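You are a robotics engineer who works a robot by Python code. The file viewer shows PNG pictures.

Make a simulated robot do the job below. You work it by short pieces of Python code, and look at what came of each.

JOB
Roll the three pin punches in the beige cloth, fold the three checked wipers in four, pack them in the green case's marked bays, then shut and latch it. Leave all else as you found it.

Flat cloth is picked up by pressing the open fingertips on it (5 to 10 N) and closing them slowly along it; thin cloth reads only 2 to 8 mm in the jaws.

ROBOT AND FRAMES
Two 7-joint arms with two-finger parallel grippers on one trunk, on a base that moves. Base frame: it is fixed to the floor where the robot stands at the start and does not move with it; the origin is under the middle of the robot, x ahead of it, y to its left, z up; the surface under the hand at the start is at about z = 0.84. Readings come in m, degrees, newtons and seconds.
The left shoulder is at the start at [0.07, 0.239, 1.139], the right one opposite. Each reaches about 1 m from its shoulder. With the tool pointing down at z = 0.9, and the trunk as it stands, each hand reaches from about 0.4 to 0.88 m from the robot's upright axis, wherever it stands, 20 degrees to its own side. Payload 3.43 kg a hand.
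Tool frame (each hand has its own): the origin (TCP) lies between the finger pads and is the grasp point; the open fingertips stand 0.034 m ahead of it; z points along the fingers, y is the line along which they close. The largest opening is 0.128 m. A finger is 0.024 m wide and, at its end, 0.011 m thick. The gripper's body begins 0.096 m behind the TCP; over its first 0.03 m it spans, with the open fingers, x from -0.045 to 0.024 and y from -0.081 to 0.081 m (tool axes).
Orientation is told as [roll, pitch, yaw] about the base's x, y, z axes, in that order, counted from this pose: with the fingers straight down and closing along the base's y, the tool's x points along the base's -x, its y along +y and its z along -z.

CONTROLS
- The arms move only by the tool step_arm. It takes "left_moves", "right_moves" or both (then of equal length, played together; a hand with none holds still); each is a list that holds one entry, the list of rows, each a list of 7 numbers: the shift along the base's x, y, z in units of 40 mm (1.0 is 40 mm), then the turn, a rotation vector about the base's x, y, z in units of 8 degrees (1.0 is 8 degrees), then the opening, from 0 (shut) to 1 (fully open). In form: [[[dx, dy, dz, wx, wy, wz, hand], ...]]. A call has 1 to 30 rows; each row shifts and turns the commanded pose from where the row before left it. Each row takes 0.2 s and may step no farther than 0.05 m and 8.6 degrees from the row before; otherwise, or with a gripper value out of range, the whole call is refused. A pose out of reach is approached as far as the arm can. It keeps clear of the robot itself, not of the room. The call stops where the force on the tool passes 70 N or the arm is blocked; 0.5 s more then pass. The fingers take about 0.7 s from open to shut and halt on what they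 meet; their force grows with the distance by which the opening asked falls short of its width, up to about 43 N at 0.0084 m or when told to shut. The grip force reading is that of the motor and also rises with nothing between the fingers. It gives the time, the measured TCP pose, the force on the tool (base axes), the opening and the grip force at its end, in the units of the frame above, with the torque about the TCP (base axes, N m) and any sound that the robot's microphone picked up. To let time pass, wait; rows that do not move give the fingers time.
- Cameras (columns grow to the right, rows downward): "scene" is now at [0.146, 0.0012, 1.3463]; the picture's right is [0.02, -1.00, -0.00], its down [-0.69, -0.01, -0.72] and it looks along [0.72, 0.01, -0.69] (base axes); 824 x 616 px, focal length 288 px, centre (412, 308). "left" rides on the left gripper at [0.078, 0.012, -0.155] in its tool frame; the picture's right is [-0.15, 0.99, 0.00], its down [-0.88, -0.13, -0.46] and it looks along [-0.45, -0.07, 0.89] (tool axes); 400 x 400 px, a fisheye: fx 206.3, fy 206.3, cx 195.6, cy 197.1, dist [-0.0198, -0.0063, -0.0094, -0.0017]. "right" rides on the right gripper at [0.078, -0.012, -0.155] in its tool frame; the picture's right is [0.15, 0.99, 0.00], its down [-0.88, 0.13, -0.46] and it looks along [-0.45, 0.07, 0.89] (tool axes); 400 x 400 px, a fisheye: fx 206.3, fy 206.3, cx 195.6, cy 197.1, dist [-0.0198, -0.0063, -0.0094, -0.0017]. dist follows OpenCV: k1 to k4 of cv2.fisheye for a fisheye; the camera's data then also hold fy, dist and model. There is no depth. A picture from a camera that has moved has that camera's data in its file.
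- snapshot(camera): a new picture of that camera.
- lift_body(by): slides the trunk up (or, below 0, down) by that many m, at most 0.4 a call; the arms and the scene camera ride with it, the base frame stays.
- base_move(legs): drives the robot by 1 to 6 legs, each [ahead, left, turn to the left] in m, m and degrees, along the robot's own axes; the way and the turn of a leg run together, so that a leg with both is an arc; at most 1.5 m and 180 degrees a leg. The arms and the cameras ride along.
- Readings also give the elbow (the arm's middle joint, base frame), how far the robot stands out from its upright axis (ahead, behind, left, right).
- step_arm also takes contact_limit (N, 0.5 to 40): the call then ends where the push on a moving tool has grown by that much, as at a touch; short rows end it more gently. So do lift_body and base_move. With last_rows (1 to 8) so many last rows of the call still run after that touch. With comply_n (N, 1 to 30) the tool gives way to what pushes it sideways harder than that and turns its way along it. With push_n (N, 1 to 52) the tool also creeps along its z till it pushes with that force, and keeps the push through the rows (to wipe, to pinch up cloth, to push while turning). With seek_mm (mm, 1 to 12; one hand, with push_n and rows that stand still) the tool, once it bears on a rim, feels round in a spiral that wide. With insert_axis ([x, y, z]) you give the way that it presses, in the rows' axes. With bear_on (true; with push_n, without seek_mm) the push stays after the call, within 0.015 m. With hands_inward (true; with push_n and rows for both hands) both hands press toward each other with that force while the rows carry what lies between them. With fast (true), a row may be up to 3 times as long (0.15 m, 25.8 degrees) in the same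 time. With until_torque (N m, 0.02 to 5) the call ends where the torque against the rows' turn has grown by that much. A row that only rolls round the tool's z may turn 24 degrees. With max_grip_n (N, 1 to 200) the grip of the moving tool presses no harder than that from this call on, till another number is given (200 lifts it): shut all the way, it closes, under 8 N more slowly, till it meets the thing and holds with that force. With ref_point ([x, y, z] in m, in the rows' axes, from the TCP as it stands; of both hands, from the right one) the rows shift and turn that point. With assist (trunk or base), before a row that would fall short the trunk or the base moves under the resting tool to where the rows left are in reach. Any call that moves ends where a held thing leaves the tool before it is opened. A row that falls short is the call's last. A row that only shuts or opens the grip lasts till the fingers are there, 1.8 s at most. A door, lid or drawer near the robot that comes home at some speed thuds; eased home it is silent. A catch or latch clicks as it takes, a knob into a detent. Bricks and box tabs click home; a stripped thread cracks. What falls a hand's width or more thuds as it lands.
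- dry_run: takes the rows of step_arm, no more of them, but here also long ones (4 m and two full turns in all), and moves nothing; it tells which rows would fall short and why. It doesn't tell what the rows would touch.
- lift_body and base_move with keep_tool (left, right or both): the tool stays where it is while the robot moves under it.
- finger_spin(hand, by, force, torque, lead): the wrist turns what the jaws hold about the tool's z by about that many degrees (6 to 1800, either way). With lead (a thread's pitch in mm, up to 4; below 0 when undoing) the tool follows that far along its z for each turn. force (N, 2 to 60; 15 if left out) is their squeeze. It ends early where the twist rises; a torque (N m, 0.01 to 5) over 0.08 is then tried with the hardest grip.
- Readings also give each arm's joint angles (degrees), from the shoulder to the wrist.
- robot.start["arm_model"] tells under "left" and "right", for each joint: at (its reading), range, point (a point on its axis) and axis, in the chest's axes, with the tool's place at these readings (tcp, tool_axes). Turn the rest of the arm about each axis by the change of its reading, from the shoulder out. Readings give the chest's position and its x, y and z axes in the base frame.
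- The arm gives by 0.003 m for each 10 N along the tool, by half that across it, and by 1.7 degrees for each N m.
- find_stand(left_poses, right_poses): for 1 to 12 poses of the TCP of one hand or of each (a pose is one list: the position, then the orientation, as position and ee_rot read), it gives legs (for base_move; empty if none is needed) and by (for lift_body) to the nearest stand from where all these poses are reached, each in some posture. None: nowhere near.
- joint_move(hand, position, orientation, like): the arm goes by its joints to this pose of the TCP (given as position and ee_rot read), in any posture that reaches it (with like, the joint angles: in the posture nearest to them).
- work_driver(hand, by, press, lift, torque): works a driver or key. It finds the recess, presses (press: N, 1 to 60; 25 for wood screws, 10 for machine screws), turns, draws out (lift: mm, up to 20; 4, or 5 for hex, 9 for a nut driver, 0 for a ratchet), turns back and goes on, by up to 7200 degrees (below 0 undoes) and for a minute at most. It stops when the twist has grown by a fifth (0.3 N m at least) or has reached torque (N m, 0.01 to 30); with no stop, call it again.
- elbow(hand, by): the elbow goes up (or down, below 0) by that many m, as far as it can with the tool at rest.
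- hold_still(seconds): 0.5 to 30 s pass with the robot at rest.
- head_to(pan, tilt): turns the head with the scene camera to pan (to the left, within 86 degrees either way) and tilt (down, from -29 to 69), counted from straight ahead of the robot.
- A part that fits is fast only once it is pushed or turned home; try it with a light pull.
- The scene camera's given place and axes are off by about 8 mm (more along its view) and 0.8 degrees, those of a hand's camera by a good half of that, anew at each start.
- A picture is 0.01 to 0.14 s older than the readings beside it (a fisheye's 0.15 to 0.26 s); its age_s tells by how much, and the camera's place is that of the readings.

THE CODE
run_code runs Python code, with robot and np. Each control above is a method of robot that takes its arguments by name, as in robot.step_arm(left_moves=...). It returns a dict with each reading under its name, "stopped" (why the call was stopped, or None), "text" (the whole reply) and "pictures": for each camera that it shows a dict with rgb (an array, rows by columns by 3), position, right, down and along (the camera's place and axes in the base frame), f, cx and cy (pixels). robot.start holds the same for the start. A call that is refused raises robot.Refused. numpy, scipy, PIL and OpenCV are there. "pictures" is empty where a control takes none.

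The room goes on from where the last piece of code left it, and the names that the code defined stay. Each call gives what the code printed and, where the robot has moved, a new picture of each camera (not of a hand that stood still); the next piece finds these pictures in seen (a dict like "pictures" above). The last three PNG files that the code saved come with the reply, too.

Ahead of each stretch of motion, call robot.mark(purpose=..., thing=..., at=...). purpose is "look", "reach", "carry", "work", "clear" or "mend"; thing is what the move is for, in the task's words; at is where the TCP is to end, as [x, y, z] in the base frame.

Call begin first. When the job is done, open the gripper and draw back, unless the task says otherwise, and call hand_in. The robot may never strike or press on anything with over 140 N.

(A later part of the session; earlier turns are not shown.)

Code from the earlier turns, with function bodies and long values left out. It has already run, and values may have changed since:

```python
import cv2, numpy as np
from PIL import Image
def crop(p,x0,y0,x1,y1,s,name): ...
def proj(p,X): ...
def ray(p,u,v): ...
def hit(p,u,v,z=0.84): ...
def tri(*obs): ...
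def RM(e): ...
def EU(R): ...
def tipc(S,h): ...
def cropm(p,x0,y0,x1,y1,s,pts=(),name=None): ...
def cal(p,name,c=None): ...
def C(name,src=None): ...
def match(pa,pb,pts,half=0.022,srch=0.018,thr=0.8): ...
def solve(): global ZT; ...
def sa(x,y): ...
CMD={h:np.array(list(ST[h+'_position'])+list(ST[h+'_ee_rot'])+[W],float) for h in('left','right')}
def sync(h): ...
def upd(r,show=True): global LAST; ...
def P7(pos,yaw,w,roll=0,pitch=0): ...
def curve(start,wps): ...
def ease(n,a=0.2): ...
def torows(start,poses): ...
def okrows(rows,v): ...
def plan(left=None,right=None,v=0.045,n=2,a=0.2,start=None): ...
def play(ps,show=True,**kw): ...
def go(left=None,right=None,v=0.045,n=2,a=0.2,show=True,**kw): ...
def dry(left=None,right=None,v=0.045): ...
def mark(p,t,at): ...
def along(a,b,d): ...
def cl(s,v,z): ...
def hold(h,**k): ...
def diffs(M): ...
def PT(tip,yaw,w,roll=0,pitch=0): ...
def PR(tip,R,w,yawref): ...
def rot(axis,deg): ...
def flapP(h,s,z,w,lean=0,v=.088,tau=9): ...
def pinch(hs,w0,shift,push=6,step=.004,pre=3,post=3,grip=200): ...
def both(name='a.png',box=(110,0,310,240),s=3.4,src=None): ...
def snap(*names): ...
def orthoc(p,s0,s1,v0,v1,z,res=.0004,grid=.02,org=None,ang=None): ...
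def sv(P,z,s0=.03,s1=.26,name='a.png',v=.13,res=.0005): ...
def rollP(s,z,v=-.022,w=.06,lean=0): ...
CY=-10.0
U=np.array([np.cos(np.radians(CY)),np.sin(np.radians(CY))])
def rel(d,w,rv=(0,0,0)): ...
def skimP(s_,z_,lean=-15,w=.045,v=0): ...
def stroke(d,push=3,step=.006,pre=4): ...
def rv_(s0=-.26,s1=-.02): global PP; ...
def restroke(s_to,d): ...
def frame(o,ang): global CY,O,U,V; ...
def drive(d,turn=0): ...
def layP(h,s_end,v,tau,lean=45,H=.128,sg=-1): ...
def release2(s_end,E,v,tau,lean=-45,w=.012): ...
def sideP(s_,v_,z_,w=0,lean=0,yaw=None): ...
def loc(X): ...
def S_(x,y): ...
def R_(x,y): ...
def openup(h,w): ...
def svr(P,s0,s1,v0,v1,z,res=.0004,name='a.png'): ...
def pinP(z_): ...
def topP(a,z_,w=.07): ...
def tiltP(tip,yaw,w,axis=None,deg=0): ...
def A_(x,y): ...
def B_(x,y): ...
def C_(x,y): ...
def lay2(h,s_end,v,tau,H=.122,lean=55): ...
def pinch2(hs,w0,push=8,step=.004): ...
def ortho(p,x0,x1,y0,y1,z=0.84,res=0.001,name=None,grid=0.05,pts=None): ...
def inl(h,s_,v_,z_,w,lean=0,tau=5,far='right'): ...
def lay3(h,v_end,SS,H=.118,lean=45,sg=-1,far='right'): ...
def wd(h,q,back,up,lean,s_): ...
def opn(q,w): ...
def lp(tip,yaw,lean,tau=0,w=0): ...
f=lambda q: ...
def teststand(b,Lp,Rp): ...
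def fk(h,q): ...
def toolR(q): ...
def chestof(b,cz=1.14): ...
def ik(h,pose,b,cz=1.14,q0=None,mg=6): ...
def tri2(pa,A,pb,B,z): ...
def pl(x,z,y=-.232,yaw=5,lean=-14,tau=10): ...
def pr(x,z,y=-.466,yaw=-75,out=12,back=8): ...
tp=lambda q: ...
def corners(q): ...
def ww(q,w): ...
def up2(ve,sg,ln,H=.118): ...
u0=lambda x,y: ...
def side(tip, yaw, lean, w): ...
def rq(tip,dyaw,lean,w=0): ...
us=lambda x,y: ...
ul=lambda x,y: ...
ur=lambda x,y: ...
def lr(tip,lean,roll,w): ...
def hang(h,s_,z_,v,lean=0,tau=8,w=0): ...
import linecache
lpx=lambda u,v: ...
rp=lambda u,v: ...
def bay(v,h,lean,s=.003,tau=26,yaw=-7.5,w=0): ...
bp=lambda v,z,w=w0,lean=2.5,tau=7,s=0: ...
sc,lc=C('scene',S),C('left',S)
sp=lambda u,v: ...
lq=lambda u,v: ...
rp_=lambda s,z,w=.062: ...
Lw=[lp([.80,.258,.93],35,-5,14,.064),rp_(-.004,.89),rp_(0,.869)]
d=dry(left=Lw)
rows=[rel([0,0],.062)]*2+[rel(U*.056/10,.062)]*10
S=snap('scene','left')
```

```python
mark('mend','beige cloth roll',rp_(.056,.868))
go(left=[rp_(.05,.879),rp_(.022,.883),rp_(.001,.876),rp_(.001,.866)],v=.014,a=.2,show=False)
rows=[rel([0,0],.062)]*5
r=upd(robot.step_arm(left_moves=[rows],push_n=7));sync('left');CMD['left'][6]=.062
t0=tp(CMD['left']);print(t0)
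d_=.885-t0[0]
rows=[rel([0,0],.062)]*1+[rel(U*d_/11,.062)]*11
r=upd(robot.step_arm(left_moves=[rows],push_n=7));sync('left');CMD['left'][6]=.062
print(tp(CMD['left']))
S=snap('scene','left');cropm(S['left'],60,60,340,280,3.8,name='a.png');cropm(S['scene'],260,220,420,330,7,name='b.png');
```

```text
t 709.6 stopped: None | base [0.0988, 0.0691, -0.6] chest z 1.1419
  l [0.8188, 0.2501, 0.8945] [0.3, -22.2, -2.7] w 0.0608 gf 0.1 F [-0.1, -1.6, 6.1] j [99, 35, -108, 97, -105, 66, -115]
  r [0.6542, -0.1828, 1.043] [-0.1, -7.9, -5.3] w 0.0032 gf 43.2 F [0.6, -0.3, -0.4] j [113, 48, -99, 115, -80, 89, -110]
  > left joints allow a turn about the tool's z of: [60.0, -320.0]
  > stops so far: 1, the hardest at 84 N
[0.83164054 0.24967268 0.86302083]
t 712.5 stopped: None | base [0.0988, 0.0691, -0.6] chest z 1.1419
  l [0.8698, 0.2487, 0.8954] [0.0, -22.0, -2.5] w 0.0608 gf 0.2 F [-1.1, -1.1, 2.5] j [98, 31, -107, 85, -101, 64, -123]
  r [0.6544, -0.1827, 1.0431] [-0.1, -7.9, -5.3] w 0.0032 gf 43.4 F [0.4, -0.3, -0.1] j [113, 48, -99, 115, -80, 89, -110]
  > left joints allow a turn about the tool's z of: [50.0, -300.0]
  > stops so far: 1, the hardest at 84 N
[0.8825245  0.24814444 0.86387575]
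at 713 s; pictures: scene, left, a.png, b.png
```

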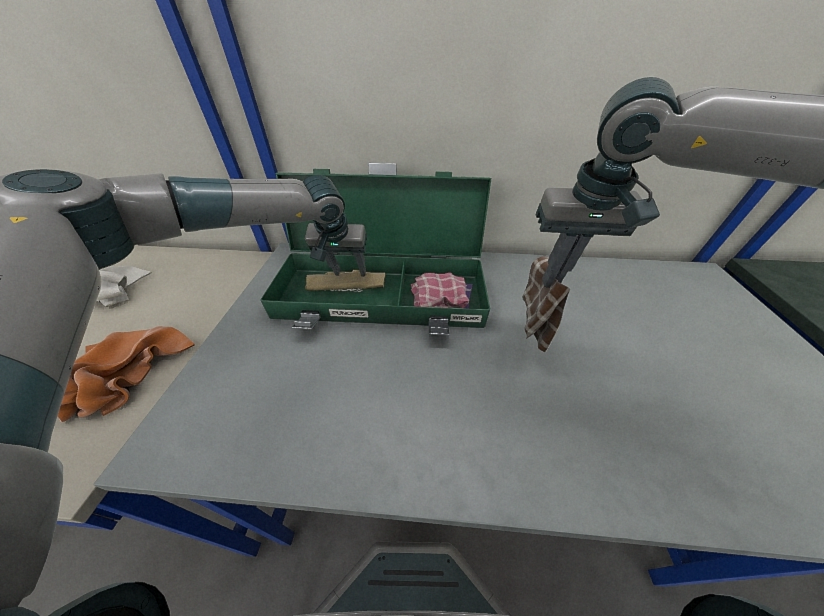

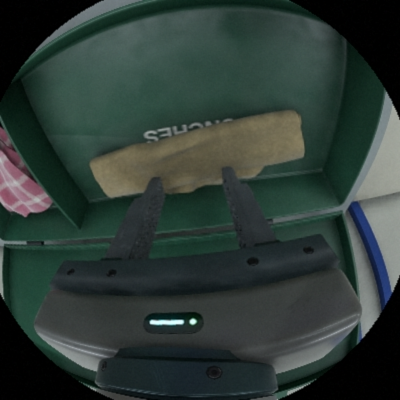

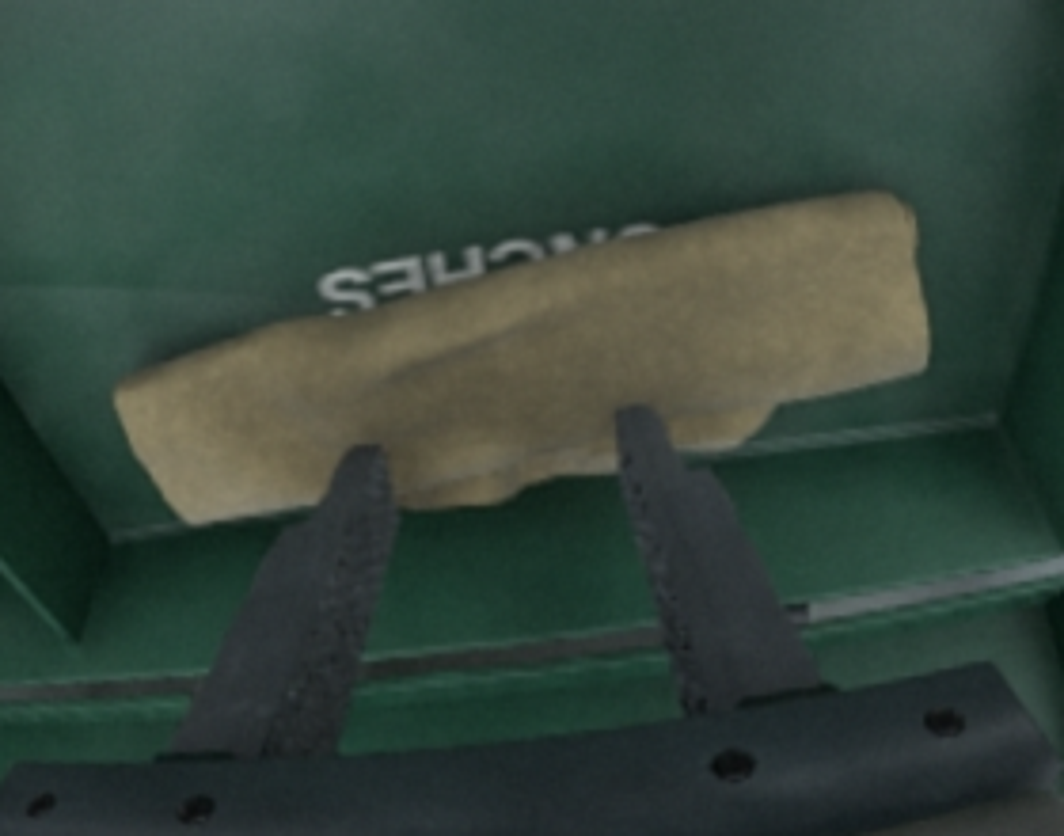

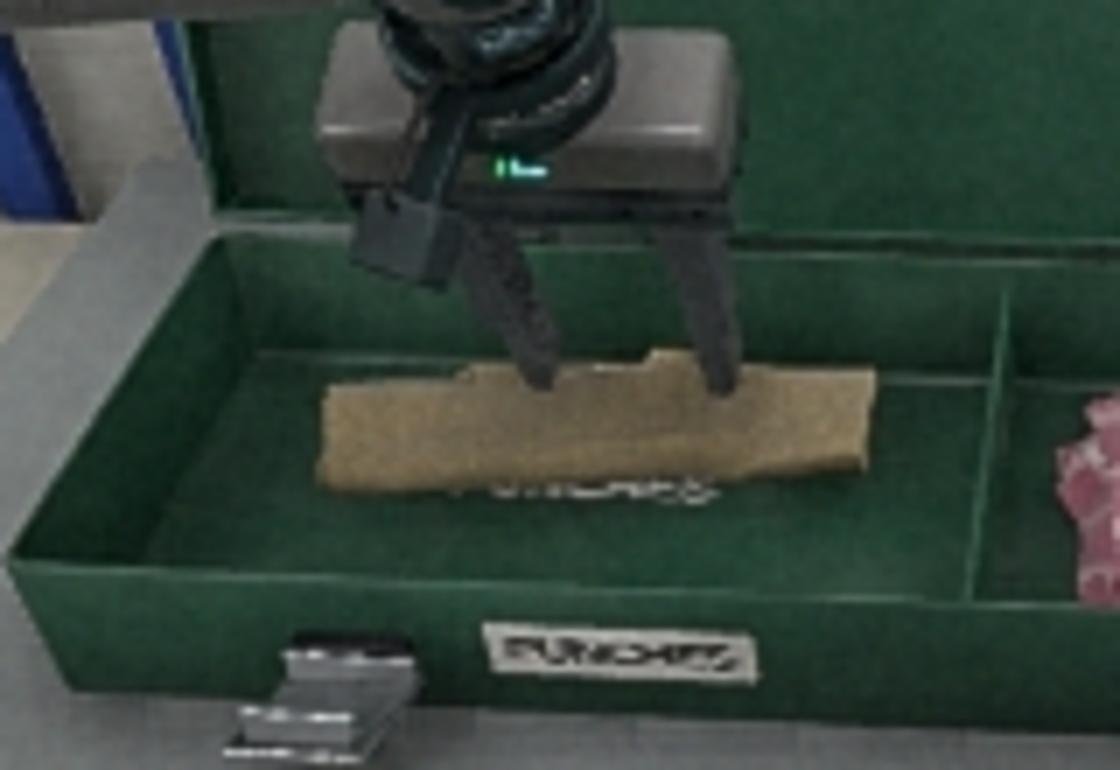

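```python
Lw=[rp_(.05,.885),lp([.83,.27,.935],CY,0,22,.055),lp([.765,.32,.99],CY,0,22,.045)]
mark('clear','roll of pin punches',Lw[-1])
go(left=Lw,v=.03,a=.25)
S=snap('scene','left','right');sc,lc,rc=[C(n,S) for n in('scene','left','right')]
Image.fromarray(np.hstack([ortho(q,.69,.93,-.12,.12,z=.868,res=.0004,grid=.02) for q in(lc,sc,rc)])).save('a.png')
Image.fromarray(np.hstack([cropm(S['left'],20,90,330,280,3.4),cropm(S['right'],230,160,330,255,646/95)])).save('b.png')
```

```text
t 714.9 stopped: None | base [0.0988, 0.0691, -0.6] chest z 1.1409
  l [0.7525, 0.32, 1.0218] [-0.1, -22.3, -2.6] w 0.045 gf 0.0 F [0.5, -1.8, -0.5] j [112, 48, -104, 110, -95, 75, -119]
  r [0.6545, -0.1822, 1.0432] [-0.1, -7.9, -5.3] w 0.0032 gf 42.6 F [0.4, -0.5, 0.0] j [113, 48, -99, 115, -80, 89, -110]
  > left joints allow a turn about the tool's z of: [50.0, -290.0]
  > stops so far: 1, the hardest at 84 N
at 715 s; pictures: scene, left, a.png, b.png
```

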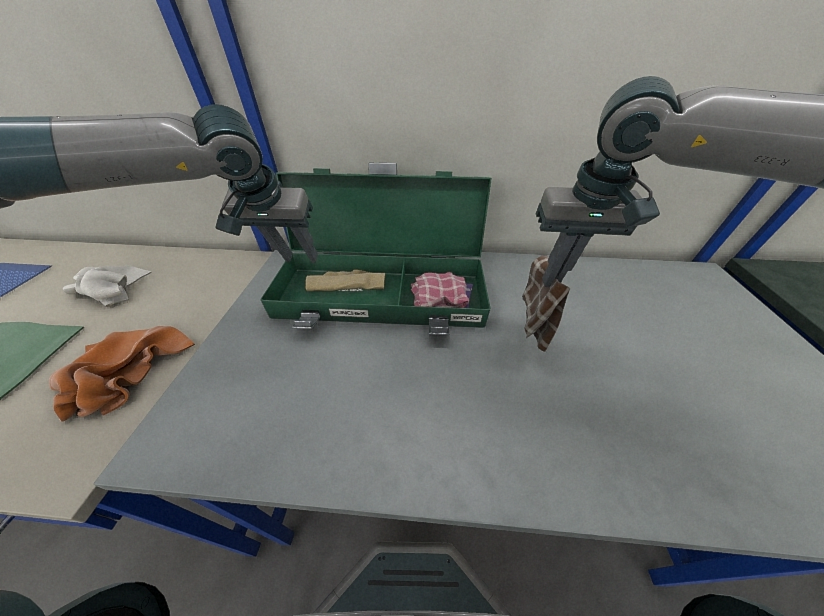

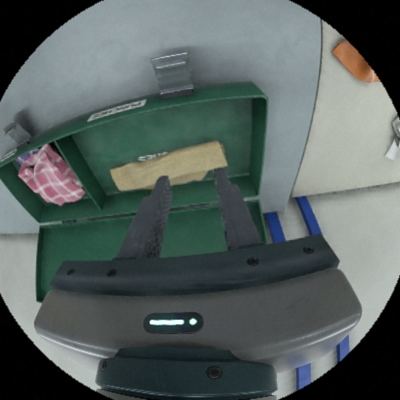

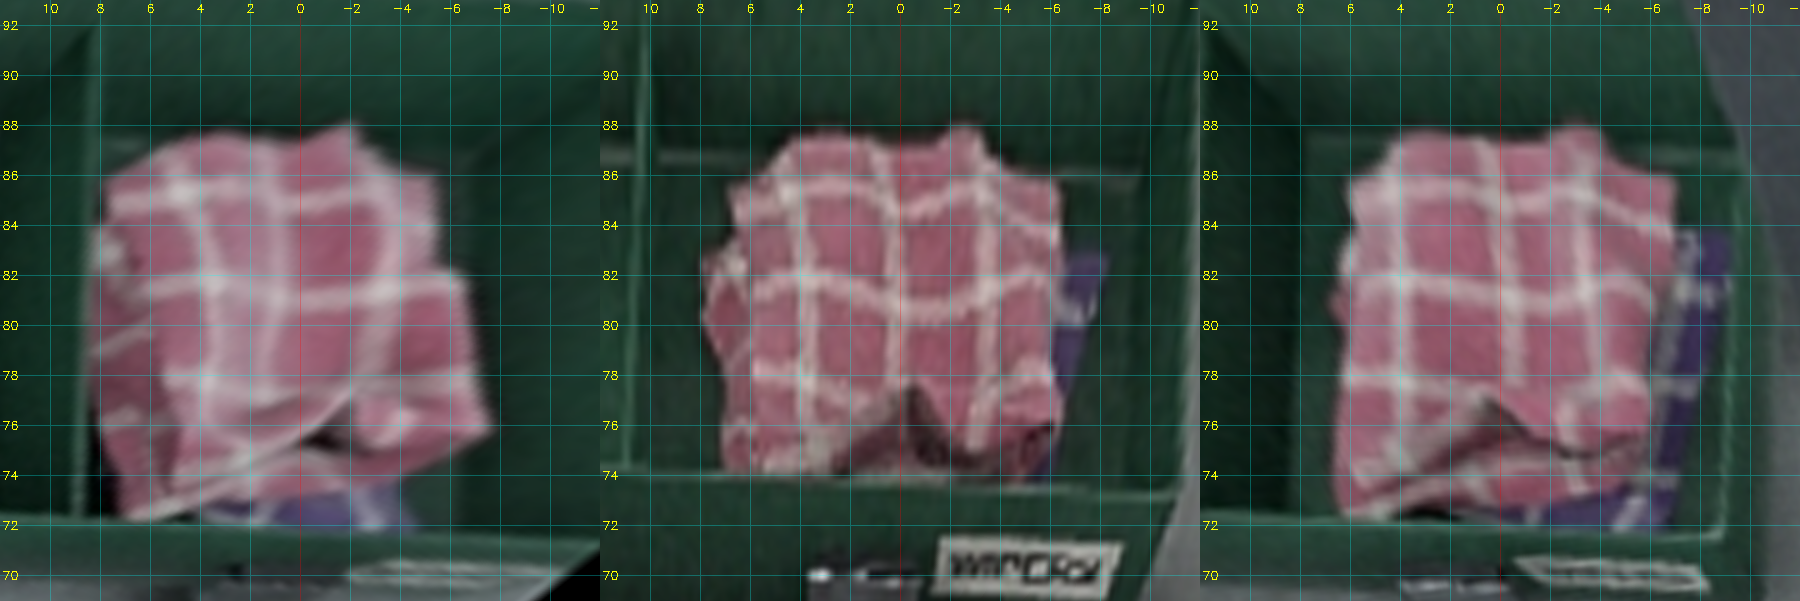

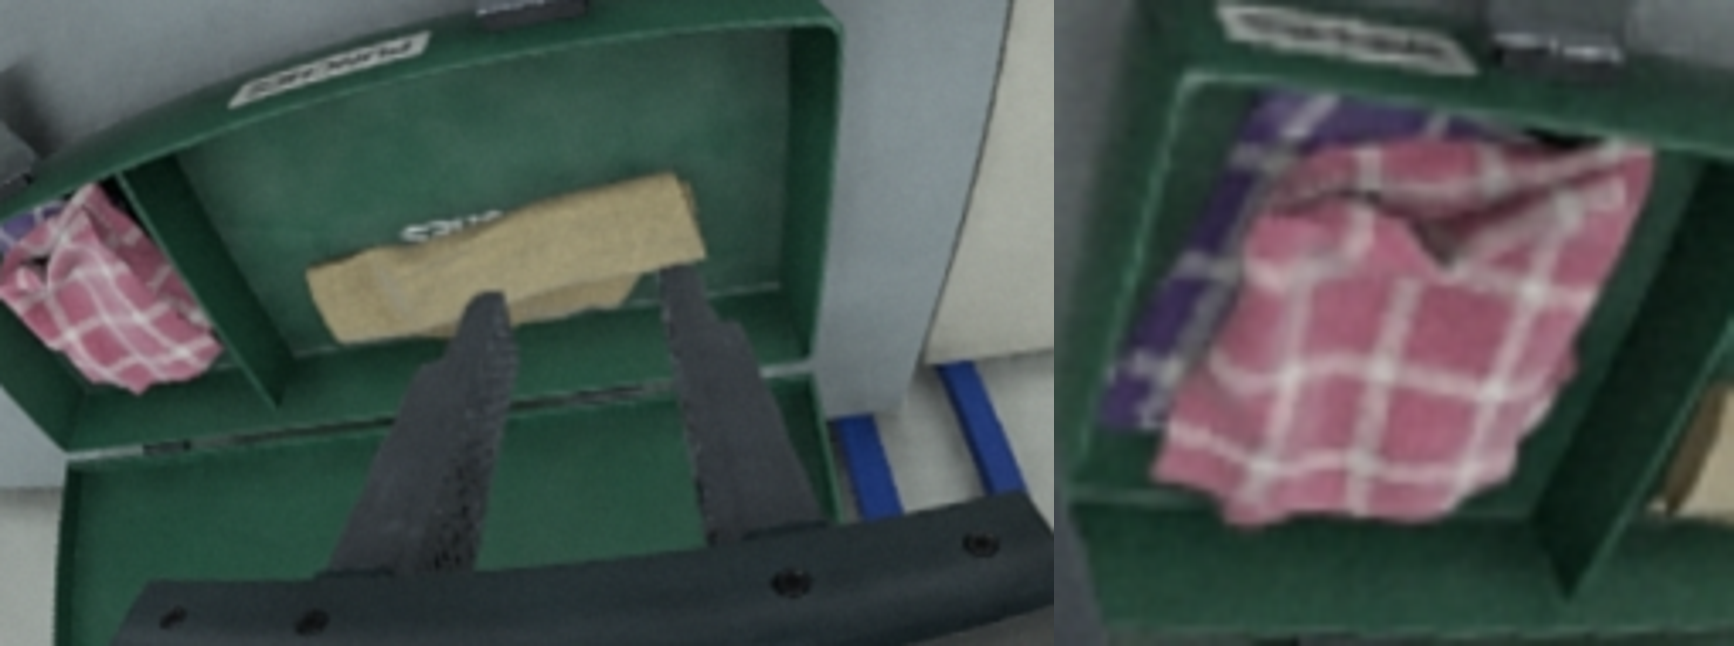

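```python
def opx(q,px,py,x1=.93,y1=.12,res=.0004,z=.868):
    u,v=proj(q,np.array([x1-py*res,y1-px*res,z]));return (q,float(u),float(v))
pts={'x(85,4)':[(182,193),(790-600,190),(1395-1200,195)],'x(81.5,4)':[(213,284),(806-600,277),(1402-1200,282)],'x(81,0)':[(277,298),(892-600,305),(1511-1200,298)],'x(81,-3)':[(383,294),(990-600,300),(1590-1200,300)],'x(78,4)':[(215,385),(803-600,382),(1400-1200,385)],'far spine':[(432,178),(1058-600,183),(1673-1200,180)],'near spine':[(490,425),(1060-600,425),(1650-1200,440)],'far bump':[(352,125),(965-600,127),(1583-1200,127)]}
for n,p in pts.items():
    X,e=tri(*[opx(q,*a) for q,a in zip((lc,sc,rc),p)]);print(n,np.round(X,3),np.round(e,4))
Image.fromarray(np.hstack([cropm(S['right'],160,70,250,200,7),cropm(S['scene'],500,240,590,370,7)])).save('a.png')
print(tp(CMD['right']))
```

```text
x(85,4) [0.855 0.044 0.866] [0.0004 0.0011 0.0008]
x(81.5,4) [0.815 0.038 0.871] [0.0005 0.0006 0.0003]
x(81,0) [0.817 0.001 0.861] [0.0008 0.0014 0.001 ]
x(81,-3) [ 0.813 -0.036  0.866] [0.001  0.0009 0.001 ]
x(78,4) [0.774 0.038 0.871] [0.0005 0.0007 0.0004]
far spine [ 0.867 -0.066  0.859] [0.0003 0.0007 0.0005]
near spine [ 0.753 -0.062  0.875] [0.0031 0.0004 0.0028]
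far bump [ 0.887 -0.029  0.862] [0.0007 0.0017 0.0013]
[ 0.6592485  -0.18188263  1.00942273]
at 715 s; pictures: a.png
```

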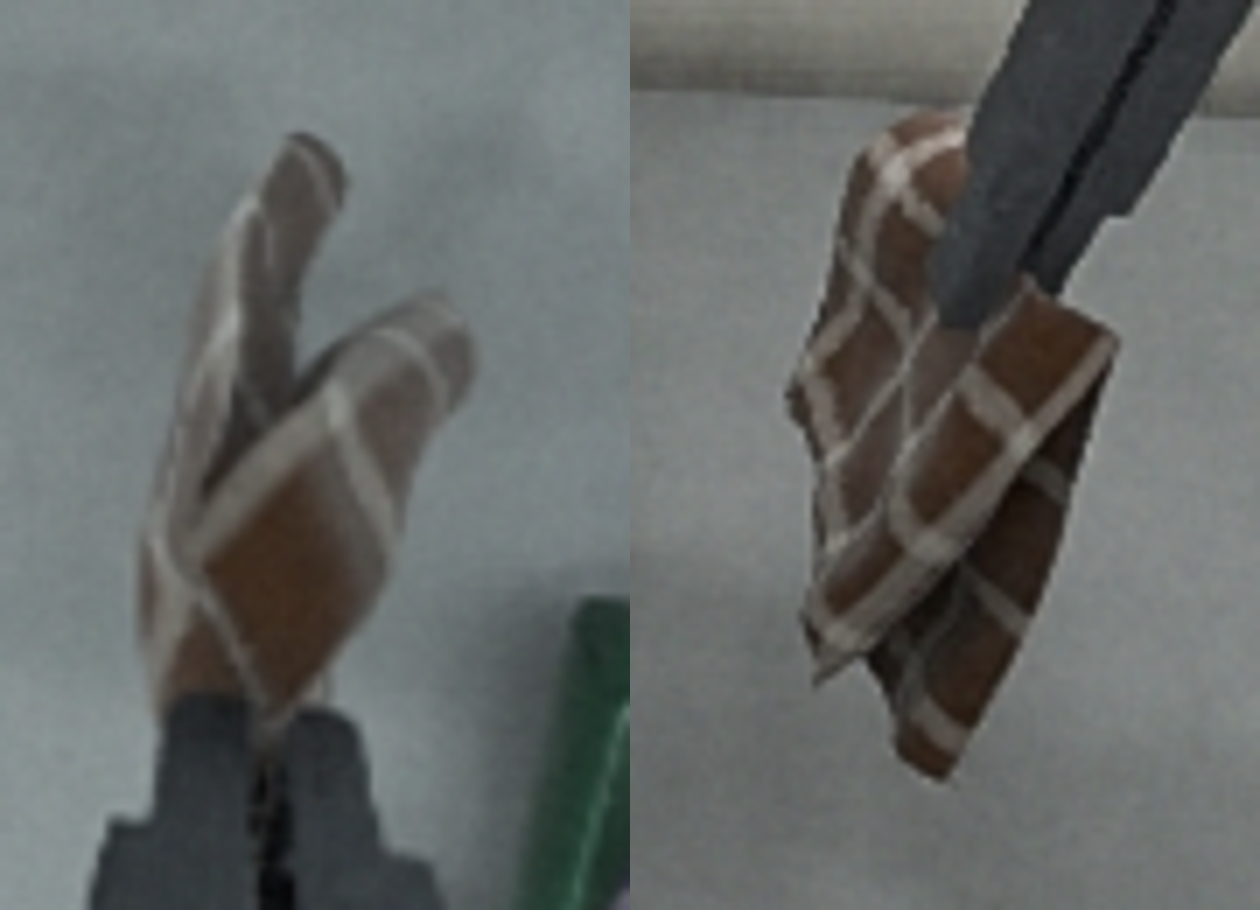

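```python
rq=lambda u,v:(rc,160+u/7-.5,70+v/7-.5);sq=lambda u,v:(sc,500+(u-630)/7-.5,240+v/7-.5)
t=tp(CMD['right'])
for n,a,b in[('R flap near bottom',(295,133),(943,778)),('L flap near bottom',(425,292),(818,685)),('closed corner',(197,565),(1118,340)),('L stripe1',(335,400),(1020,440)),('L stripe2',(385,335),(935,545))]:
    X,e=tri(rq(*a),sq(*b));print(n,np.round(X-t,3),np.round(e,4))
for n,(u,v) in dict(farbot=(790,400),fartop=(930,112)).items():
    d=ray(*sq(u,v))
    for yy in(-.17,-.185,-.2):
        X=sc['position']+d*(yy-sc['position'][1])/d[1];print(n,np.round(X-t,3))
```

```text
R flap near bottom [-0.08   0.001 -0.105] [0.0001 0.0001]
L flap near bottom [-0.051  0.028 -0.101] [0.0006 0.0006]
closed corner [-0.044 -0.01   0.024] [0.0023 0.0023]
L stripe1 [-0.055  0.007 -0.001] [0.0003 0.0003]
L stripe2 [-0.055  0.016 -0.039] [0.0006 0.0006]
farbot [ 0.055  0.012 -0.086]
farbot [ 0.085 -0.003 -0.112]
farbot [ 0.115 -0.018 -0.138]
fartop [0.036 0.012 0.035]
fartop [ 0.064 -0.003  0.016]
fartop [ 0.093 -0.018 -0.003]
at 715 s; pictures: none, as the robot has not moved
```

```python
frame((.806,0),-2.6)
bb=lambda v,z,lean,s=0,w=0:lp(cl(s,v,z+.002),-2.6,-lean,10,w)
Rw=[bb(-.178,1.0,0,s=-.04),bb(-.155,.986,0),bb(-.10,.983,3),bb(-.055,.965,9)]
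lay=[bb(-.02,.94,17),bb(.008,.913,26),bb(.028,.893,32),bb(.04,.882,35)]
d=dry(right=Rw+lay)
if 'every row' in d['text']:
    mark('carry','brown checked wiper',lay[-1])
    go(right=Rw,v=.022,a=.2)
    S=snap('scene','right','left');Image.fromarray(np.hstack([cropm(S['right'],110,60,310,260,4),cropm(S['left'],0,110,130,240,800/130)])).save('a.png');cropm(S['scene'],390,210,540,340,7,name='b.png');
```

```text
every row is in reach
t 718.9 stopped: None | base [0.0988, 0.0691, -0.6] chest z 1.1428
  l [0.7526, 0.321, 1.021] [-0.1, -22.2, -2.6] w 0.045 gf 0.0 F [0.4, -1.6, 0.3] j [112, 48, -105, 110, -95, 75, -119]
  r [0.7976, -0.0496, 1.0001] [-9.1, -9.9, -1.2] w 0.0032 gf 43.0 F [0.7, -1.0, 0.9] j [106, 20, -102, 84, -87, 89, -116]
  > right joints allow a turn about the tool's z of: [290.0, -50.0]
  > stops so far: 1, the hardest at 84 N
at 719 s; pictures: scene, right, a.png, b.png
```

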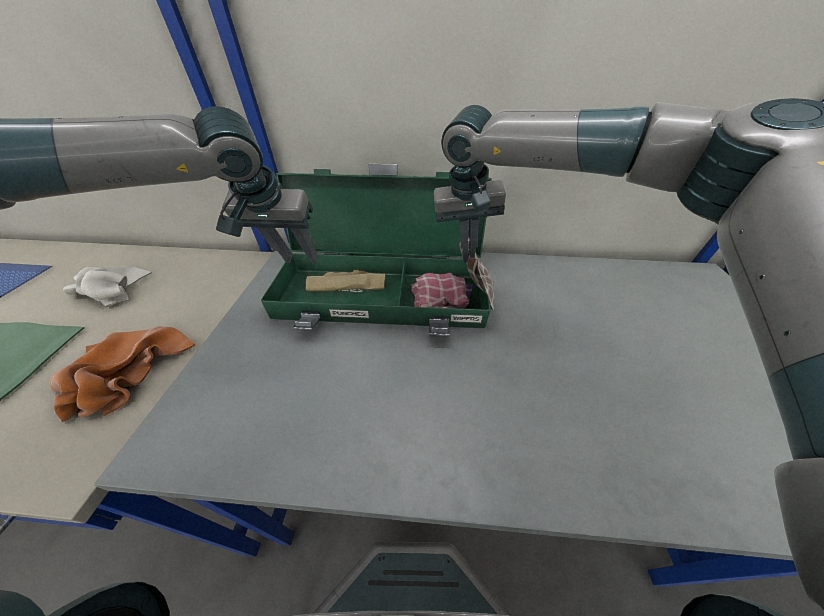

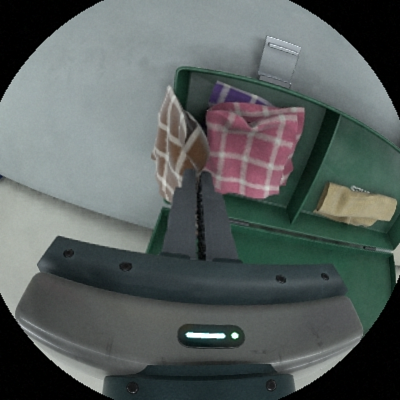

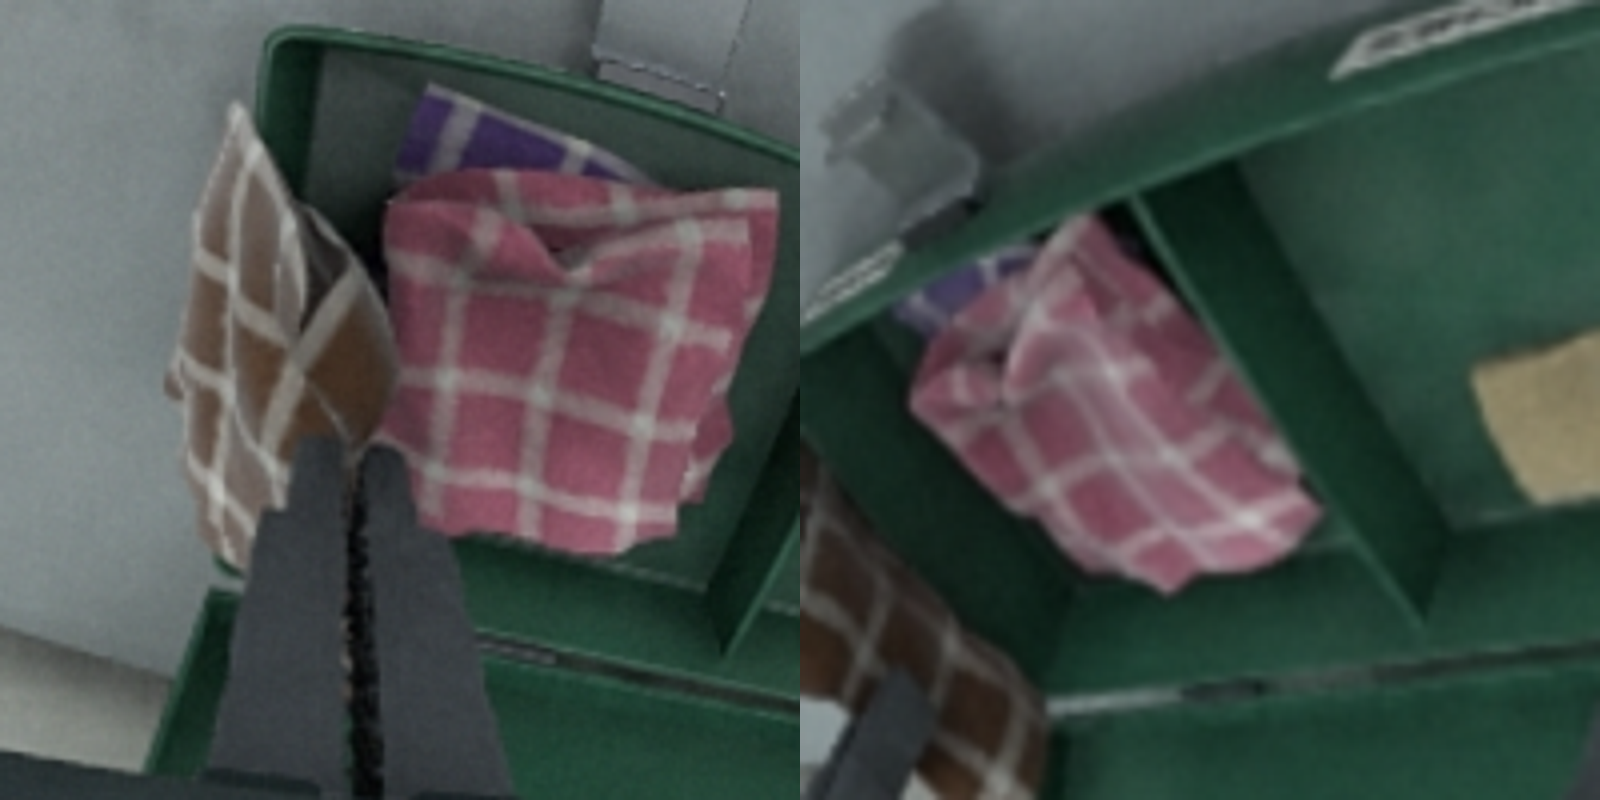

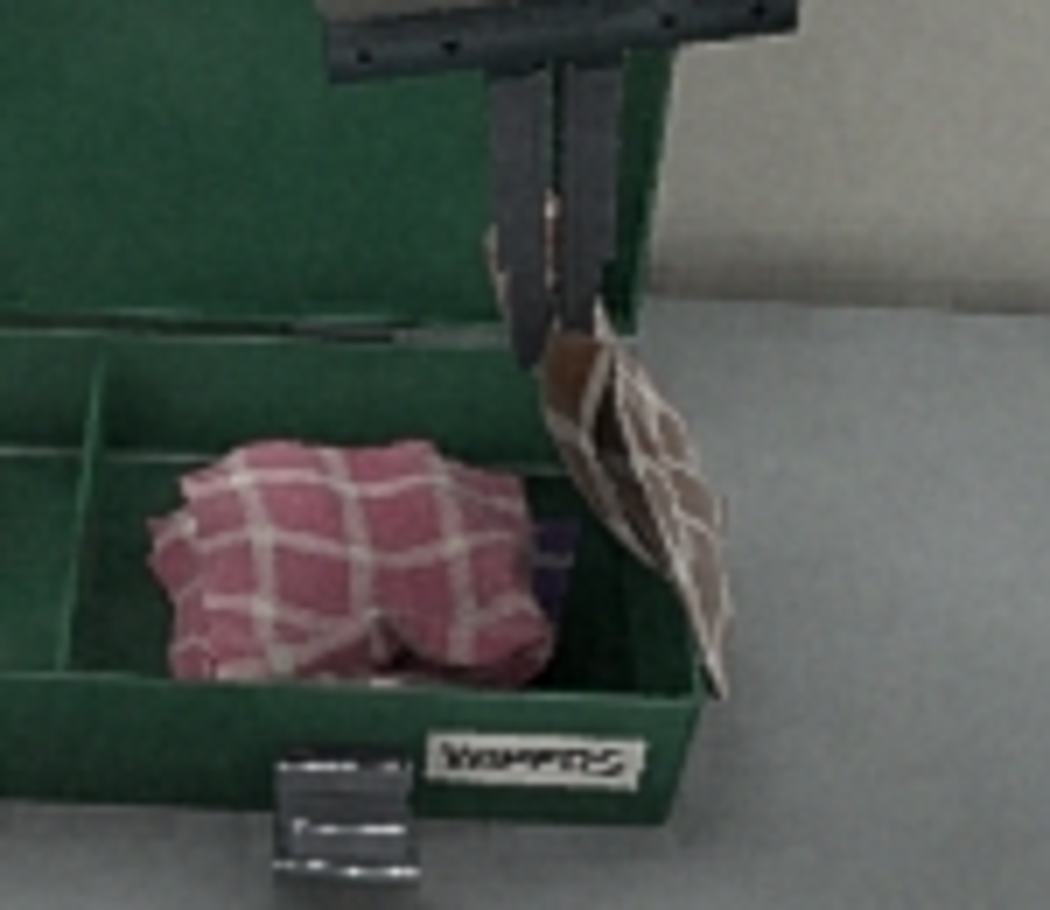

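```python
sc,lc,rc=[C(n,S) for n in('scene','left','right')]
n_,e=tri((rc,110+237/4-.5,60+103/4-.5),(sc,390+718/7-.5,210+695/7-.5));f_=hit(rc,110+222/4,60+562/4,.9);print(n_,e,f_)
ds=float(np.clip(.797-(n_[0]+f_[0])/2,-.015,.005));print(ds)
lay=[bb(-.02,.94,17,ds*.5),bb(.008,.913,26,ds),bb(.028,.893,32,ds),bb(.04,.882,35,ds)]
go(right=lay,v=.015,a=.2)
S=snap('scene','right','left');Image.fromarray(np.hstack([cropm(S['right'],80,60,280,260,4),cropm(S['left'],0,110,130,240,800/130)])).save('a.png');cropm(S['scene'],370,210,520,340,7,name='b.png');
```

```text
[ 0.7239774  -0.11314712  0.87844006] [0.0002573752027524022, 0.00025737520275242803] [ 0.89062739 -0.10551187  0.9       ]
-0.01030239144926448
t 722.5 stopped: None | base [0.0988, 0.0691, -0.6] chest z 1.1428
  l [0.7526, 0.3213, 1.0209] [-0.1, -22.2, -2.6] w 0.045 gf 0.0 F [0.9, -1.8, 0.8] j [112, 48, -105, 110, -95, 75, -119]
  r [0.793, 0.0595, 0.9111] [-35.4, -8.3, 3.0] w 0.0032 gf 42.9 F [3.8, -2.2, 3.0] j [99, -8, -114, 61, -93, 101, -115]
  > right joints allow a turn about the tool's z of: [290.0, -50.0]
  > stops so far: 1, the hardest at 84 N
at 722 s; pictures: scene, right, a.png, b.png
```

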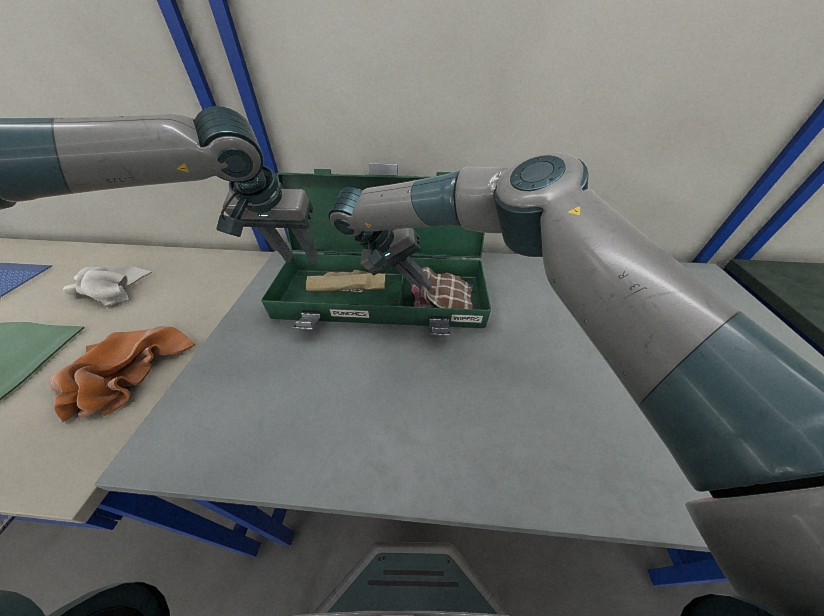

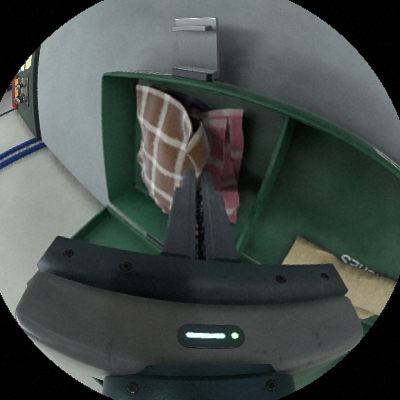

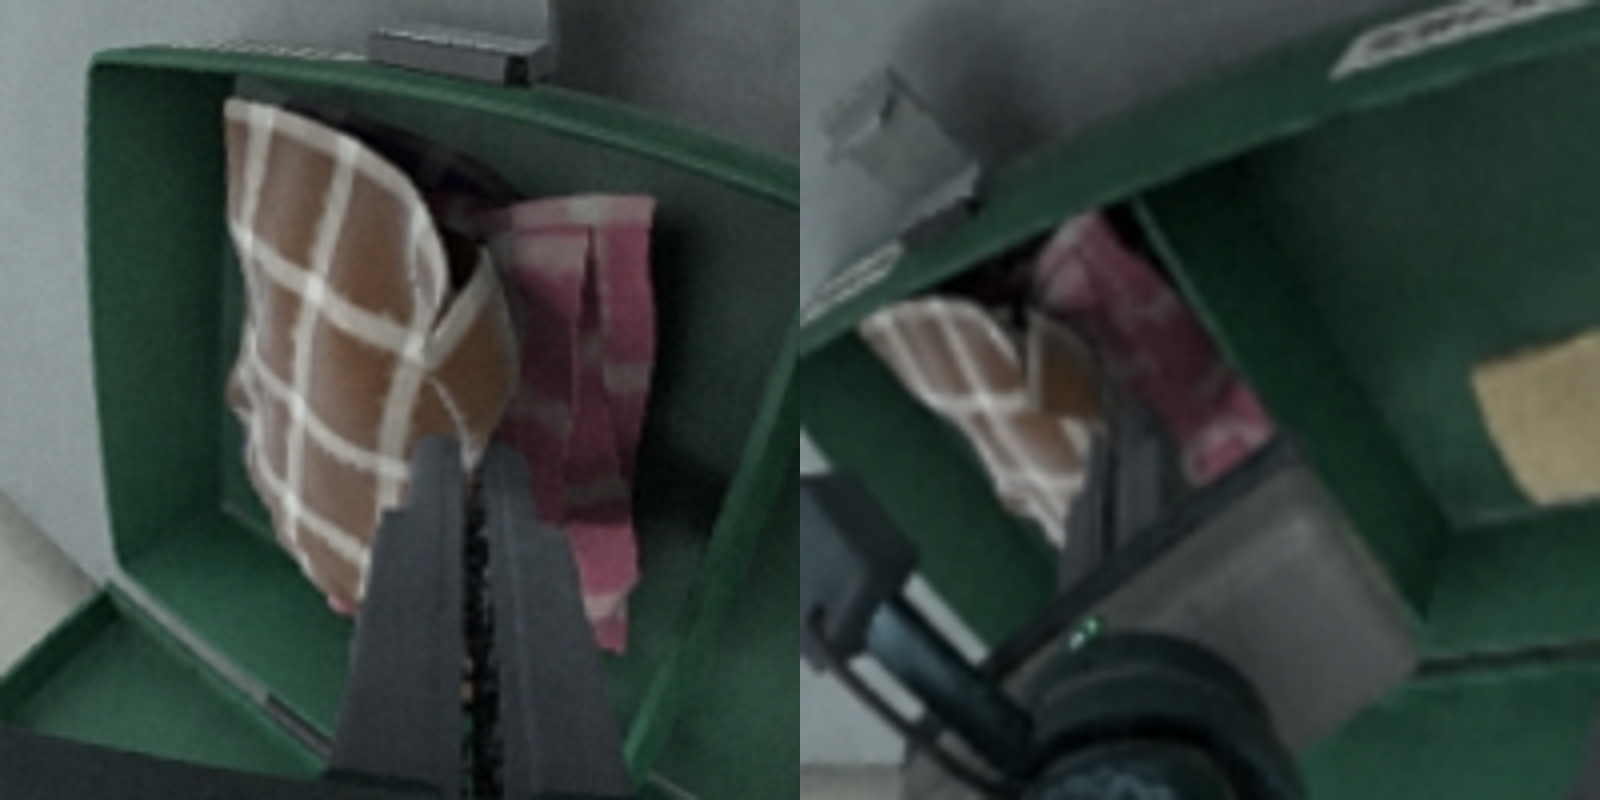

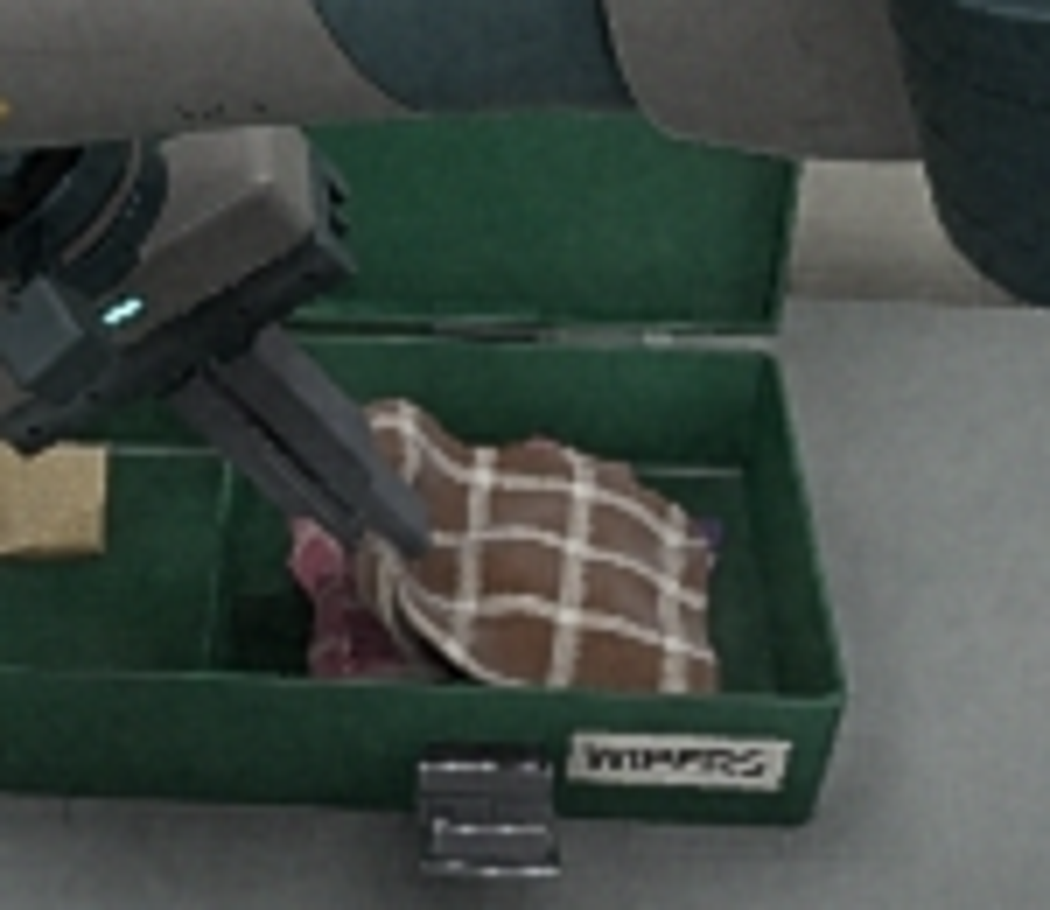

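```python
q1=openup('right',.016);zr=RM(q1[3:6])[:,2]
q2=q1.copy();q2[:3]+=[0,.016,.008];q2[3]-=3
q3=q2.copy();q3[:3]+=[-.002,.02,.028]
q4=lp([.775,.04,.975],-2.6,-15,14,.03);q5=lp([.70,-.08,1.0],-2.6,0,18,.03)
d=dry(right=[q1,q2,q3,q4,q5])
if 'every row' in d['text']:
    mark('clear','brown checked wiper',q5)
    go(right=[q1],n=3,a=0,show=False)
    go(right=[q2,q3],v=.012,a=.1,show=False)
    go(right=[q4,q5],v=.035,a=.2)
    S=snap('scene','left','right');sc,lc,rc=[C(n,S) for n in('scene','left','right')]
    Image.fromarray(np.hstack([ortho(q,.69,.93,-.12,.12,z=.88,res=.0004,grid=.02) for q in(lc,sc,rc)])).save('a.png')
    cropm(S['scene'],250,150,510,350,5,name='b.png');
```

```text
right hand would fall short: row 2 (row 2: the arm would meet the other arm; short by 0.024 m and 0.0 degrees; another posture of the arm reaches the last pose; with assist the robot looks for a place from which the rows are in reach)
at 722 s; pictures: scene
```

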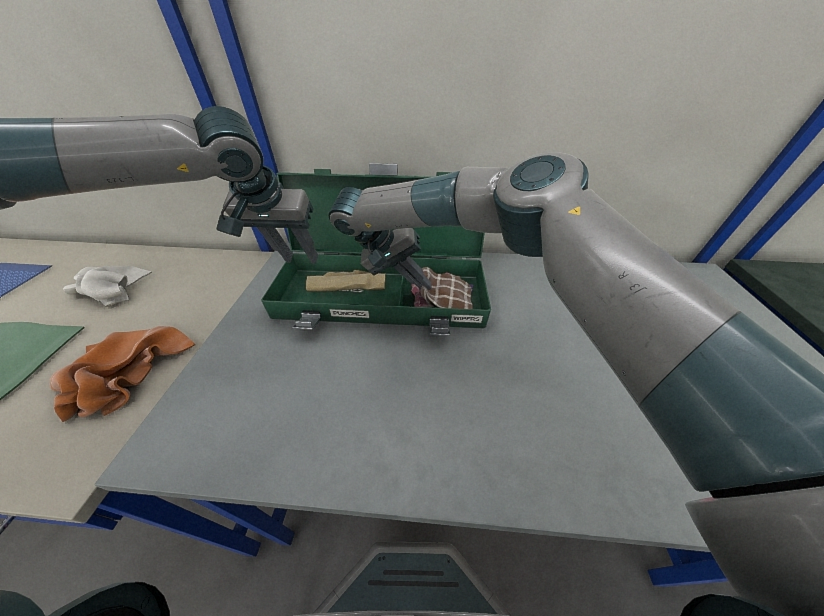

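```python
l1=lp([.775,.36,1.03],20,-6,20,.04);l2=lp([.80,.365,1.08],55,-18,10,.04);l3=lp([.84,.30,1.125],87.4,-32,0,.04)
d=dry(left=[l1,l2])
mark('clear','brown checked wiper',q5)
go(right=[q1],left=[l1],n=4,a=0,show=False)
d=dry(right=[q2,q3],left=[l2])
if 'every row' in d['text']:
    go(right=[q2,q3],left=[l2],v=.02,a=.1,show=False)
    go(right=[q4,q5],left=[l3],v=.035,a=.2)
    S=snap('scene','left','right');sc,lc,rc=[C(n,S) for n in('scene','left','right')]
    Image.fromarray(np.hstack([ortho(q,.69,.93,-.12,.12,z=.88,res=.0004,grid=.02) for q in(lc,sc,rc)])).save('a.png')
    cropm(S['scene'],250,150,510,350,5,name='b.png');
```

```text
every row is in reach
every row is in reach
t 729.0 stopped: None | base [0.0988, 0.0691, -0.6] chest z 1.1418
  l [0.8224, 0.3003, 1.1547] [-32.1, 0.0, 87.2] w 0.0389 gf 0.0 F [0.1, -2.0, 0.7] j [119, 41, -100, 96, -93, 77, -36]
  r [0.6893, -0.0806, 1.0323] [-0.1, -18.0, -2.6] w 0.0288 gf 0.0 F [1.1, 0.6, 0.4] j [111, 36, -98, 115, -91, 84, -99]
  > left joints allow a turn about the tool's z of: [130.0, -210.0]
  > right joints allow a turn about the tool's z of: [270.0, -70.0]
  > stops so far: 1, the hardest at 84 N
at 729 s; pictures: scene, right, left, a.png, b.png
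```

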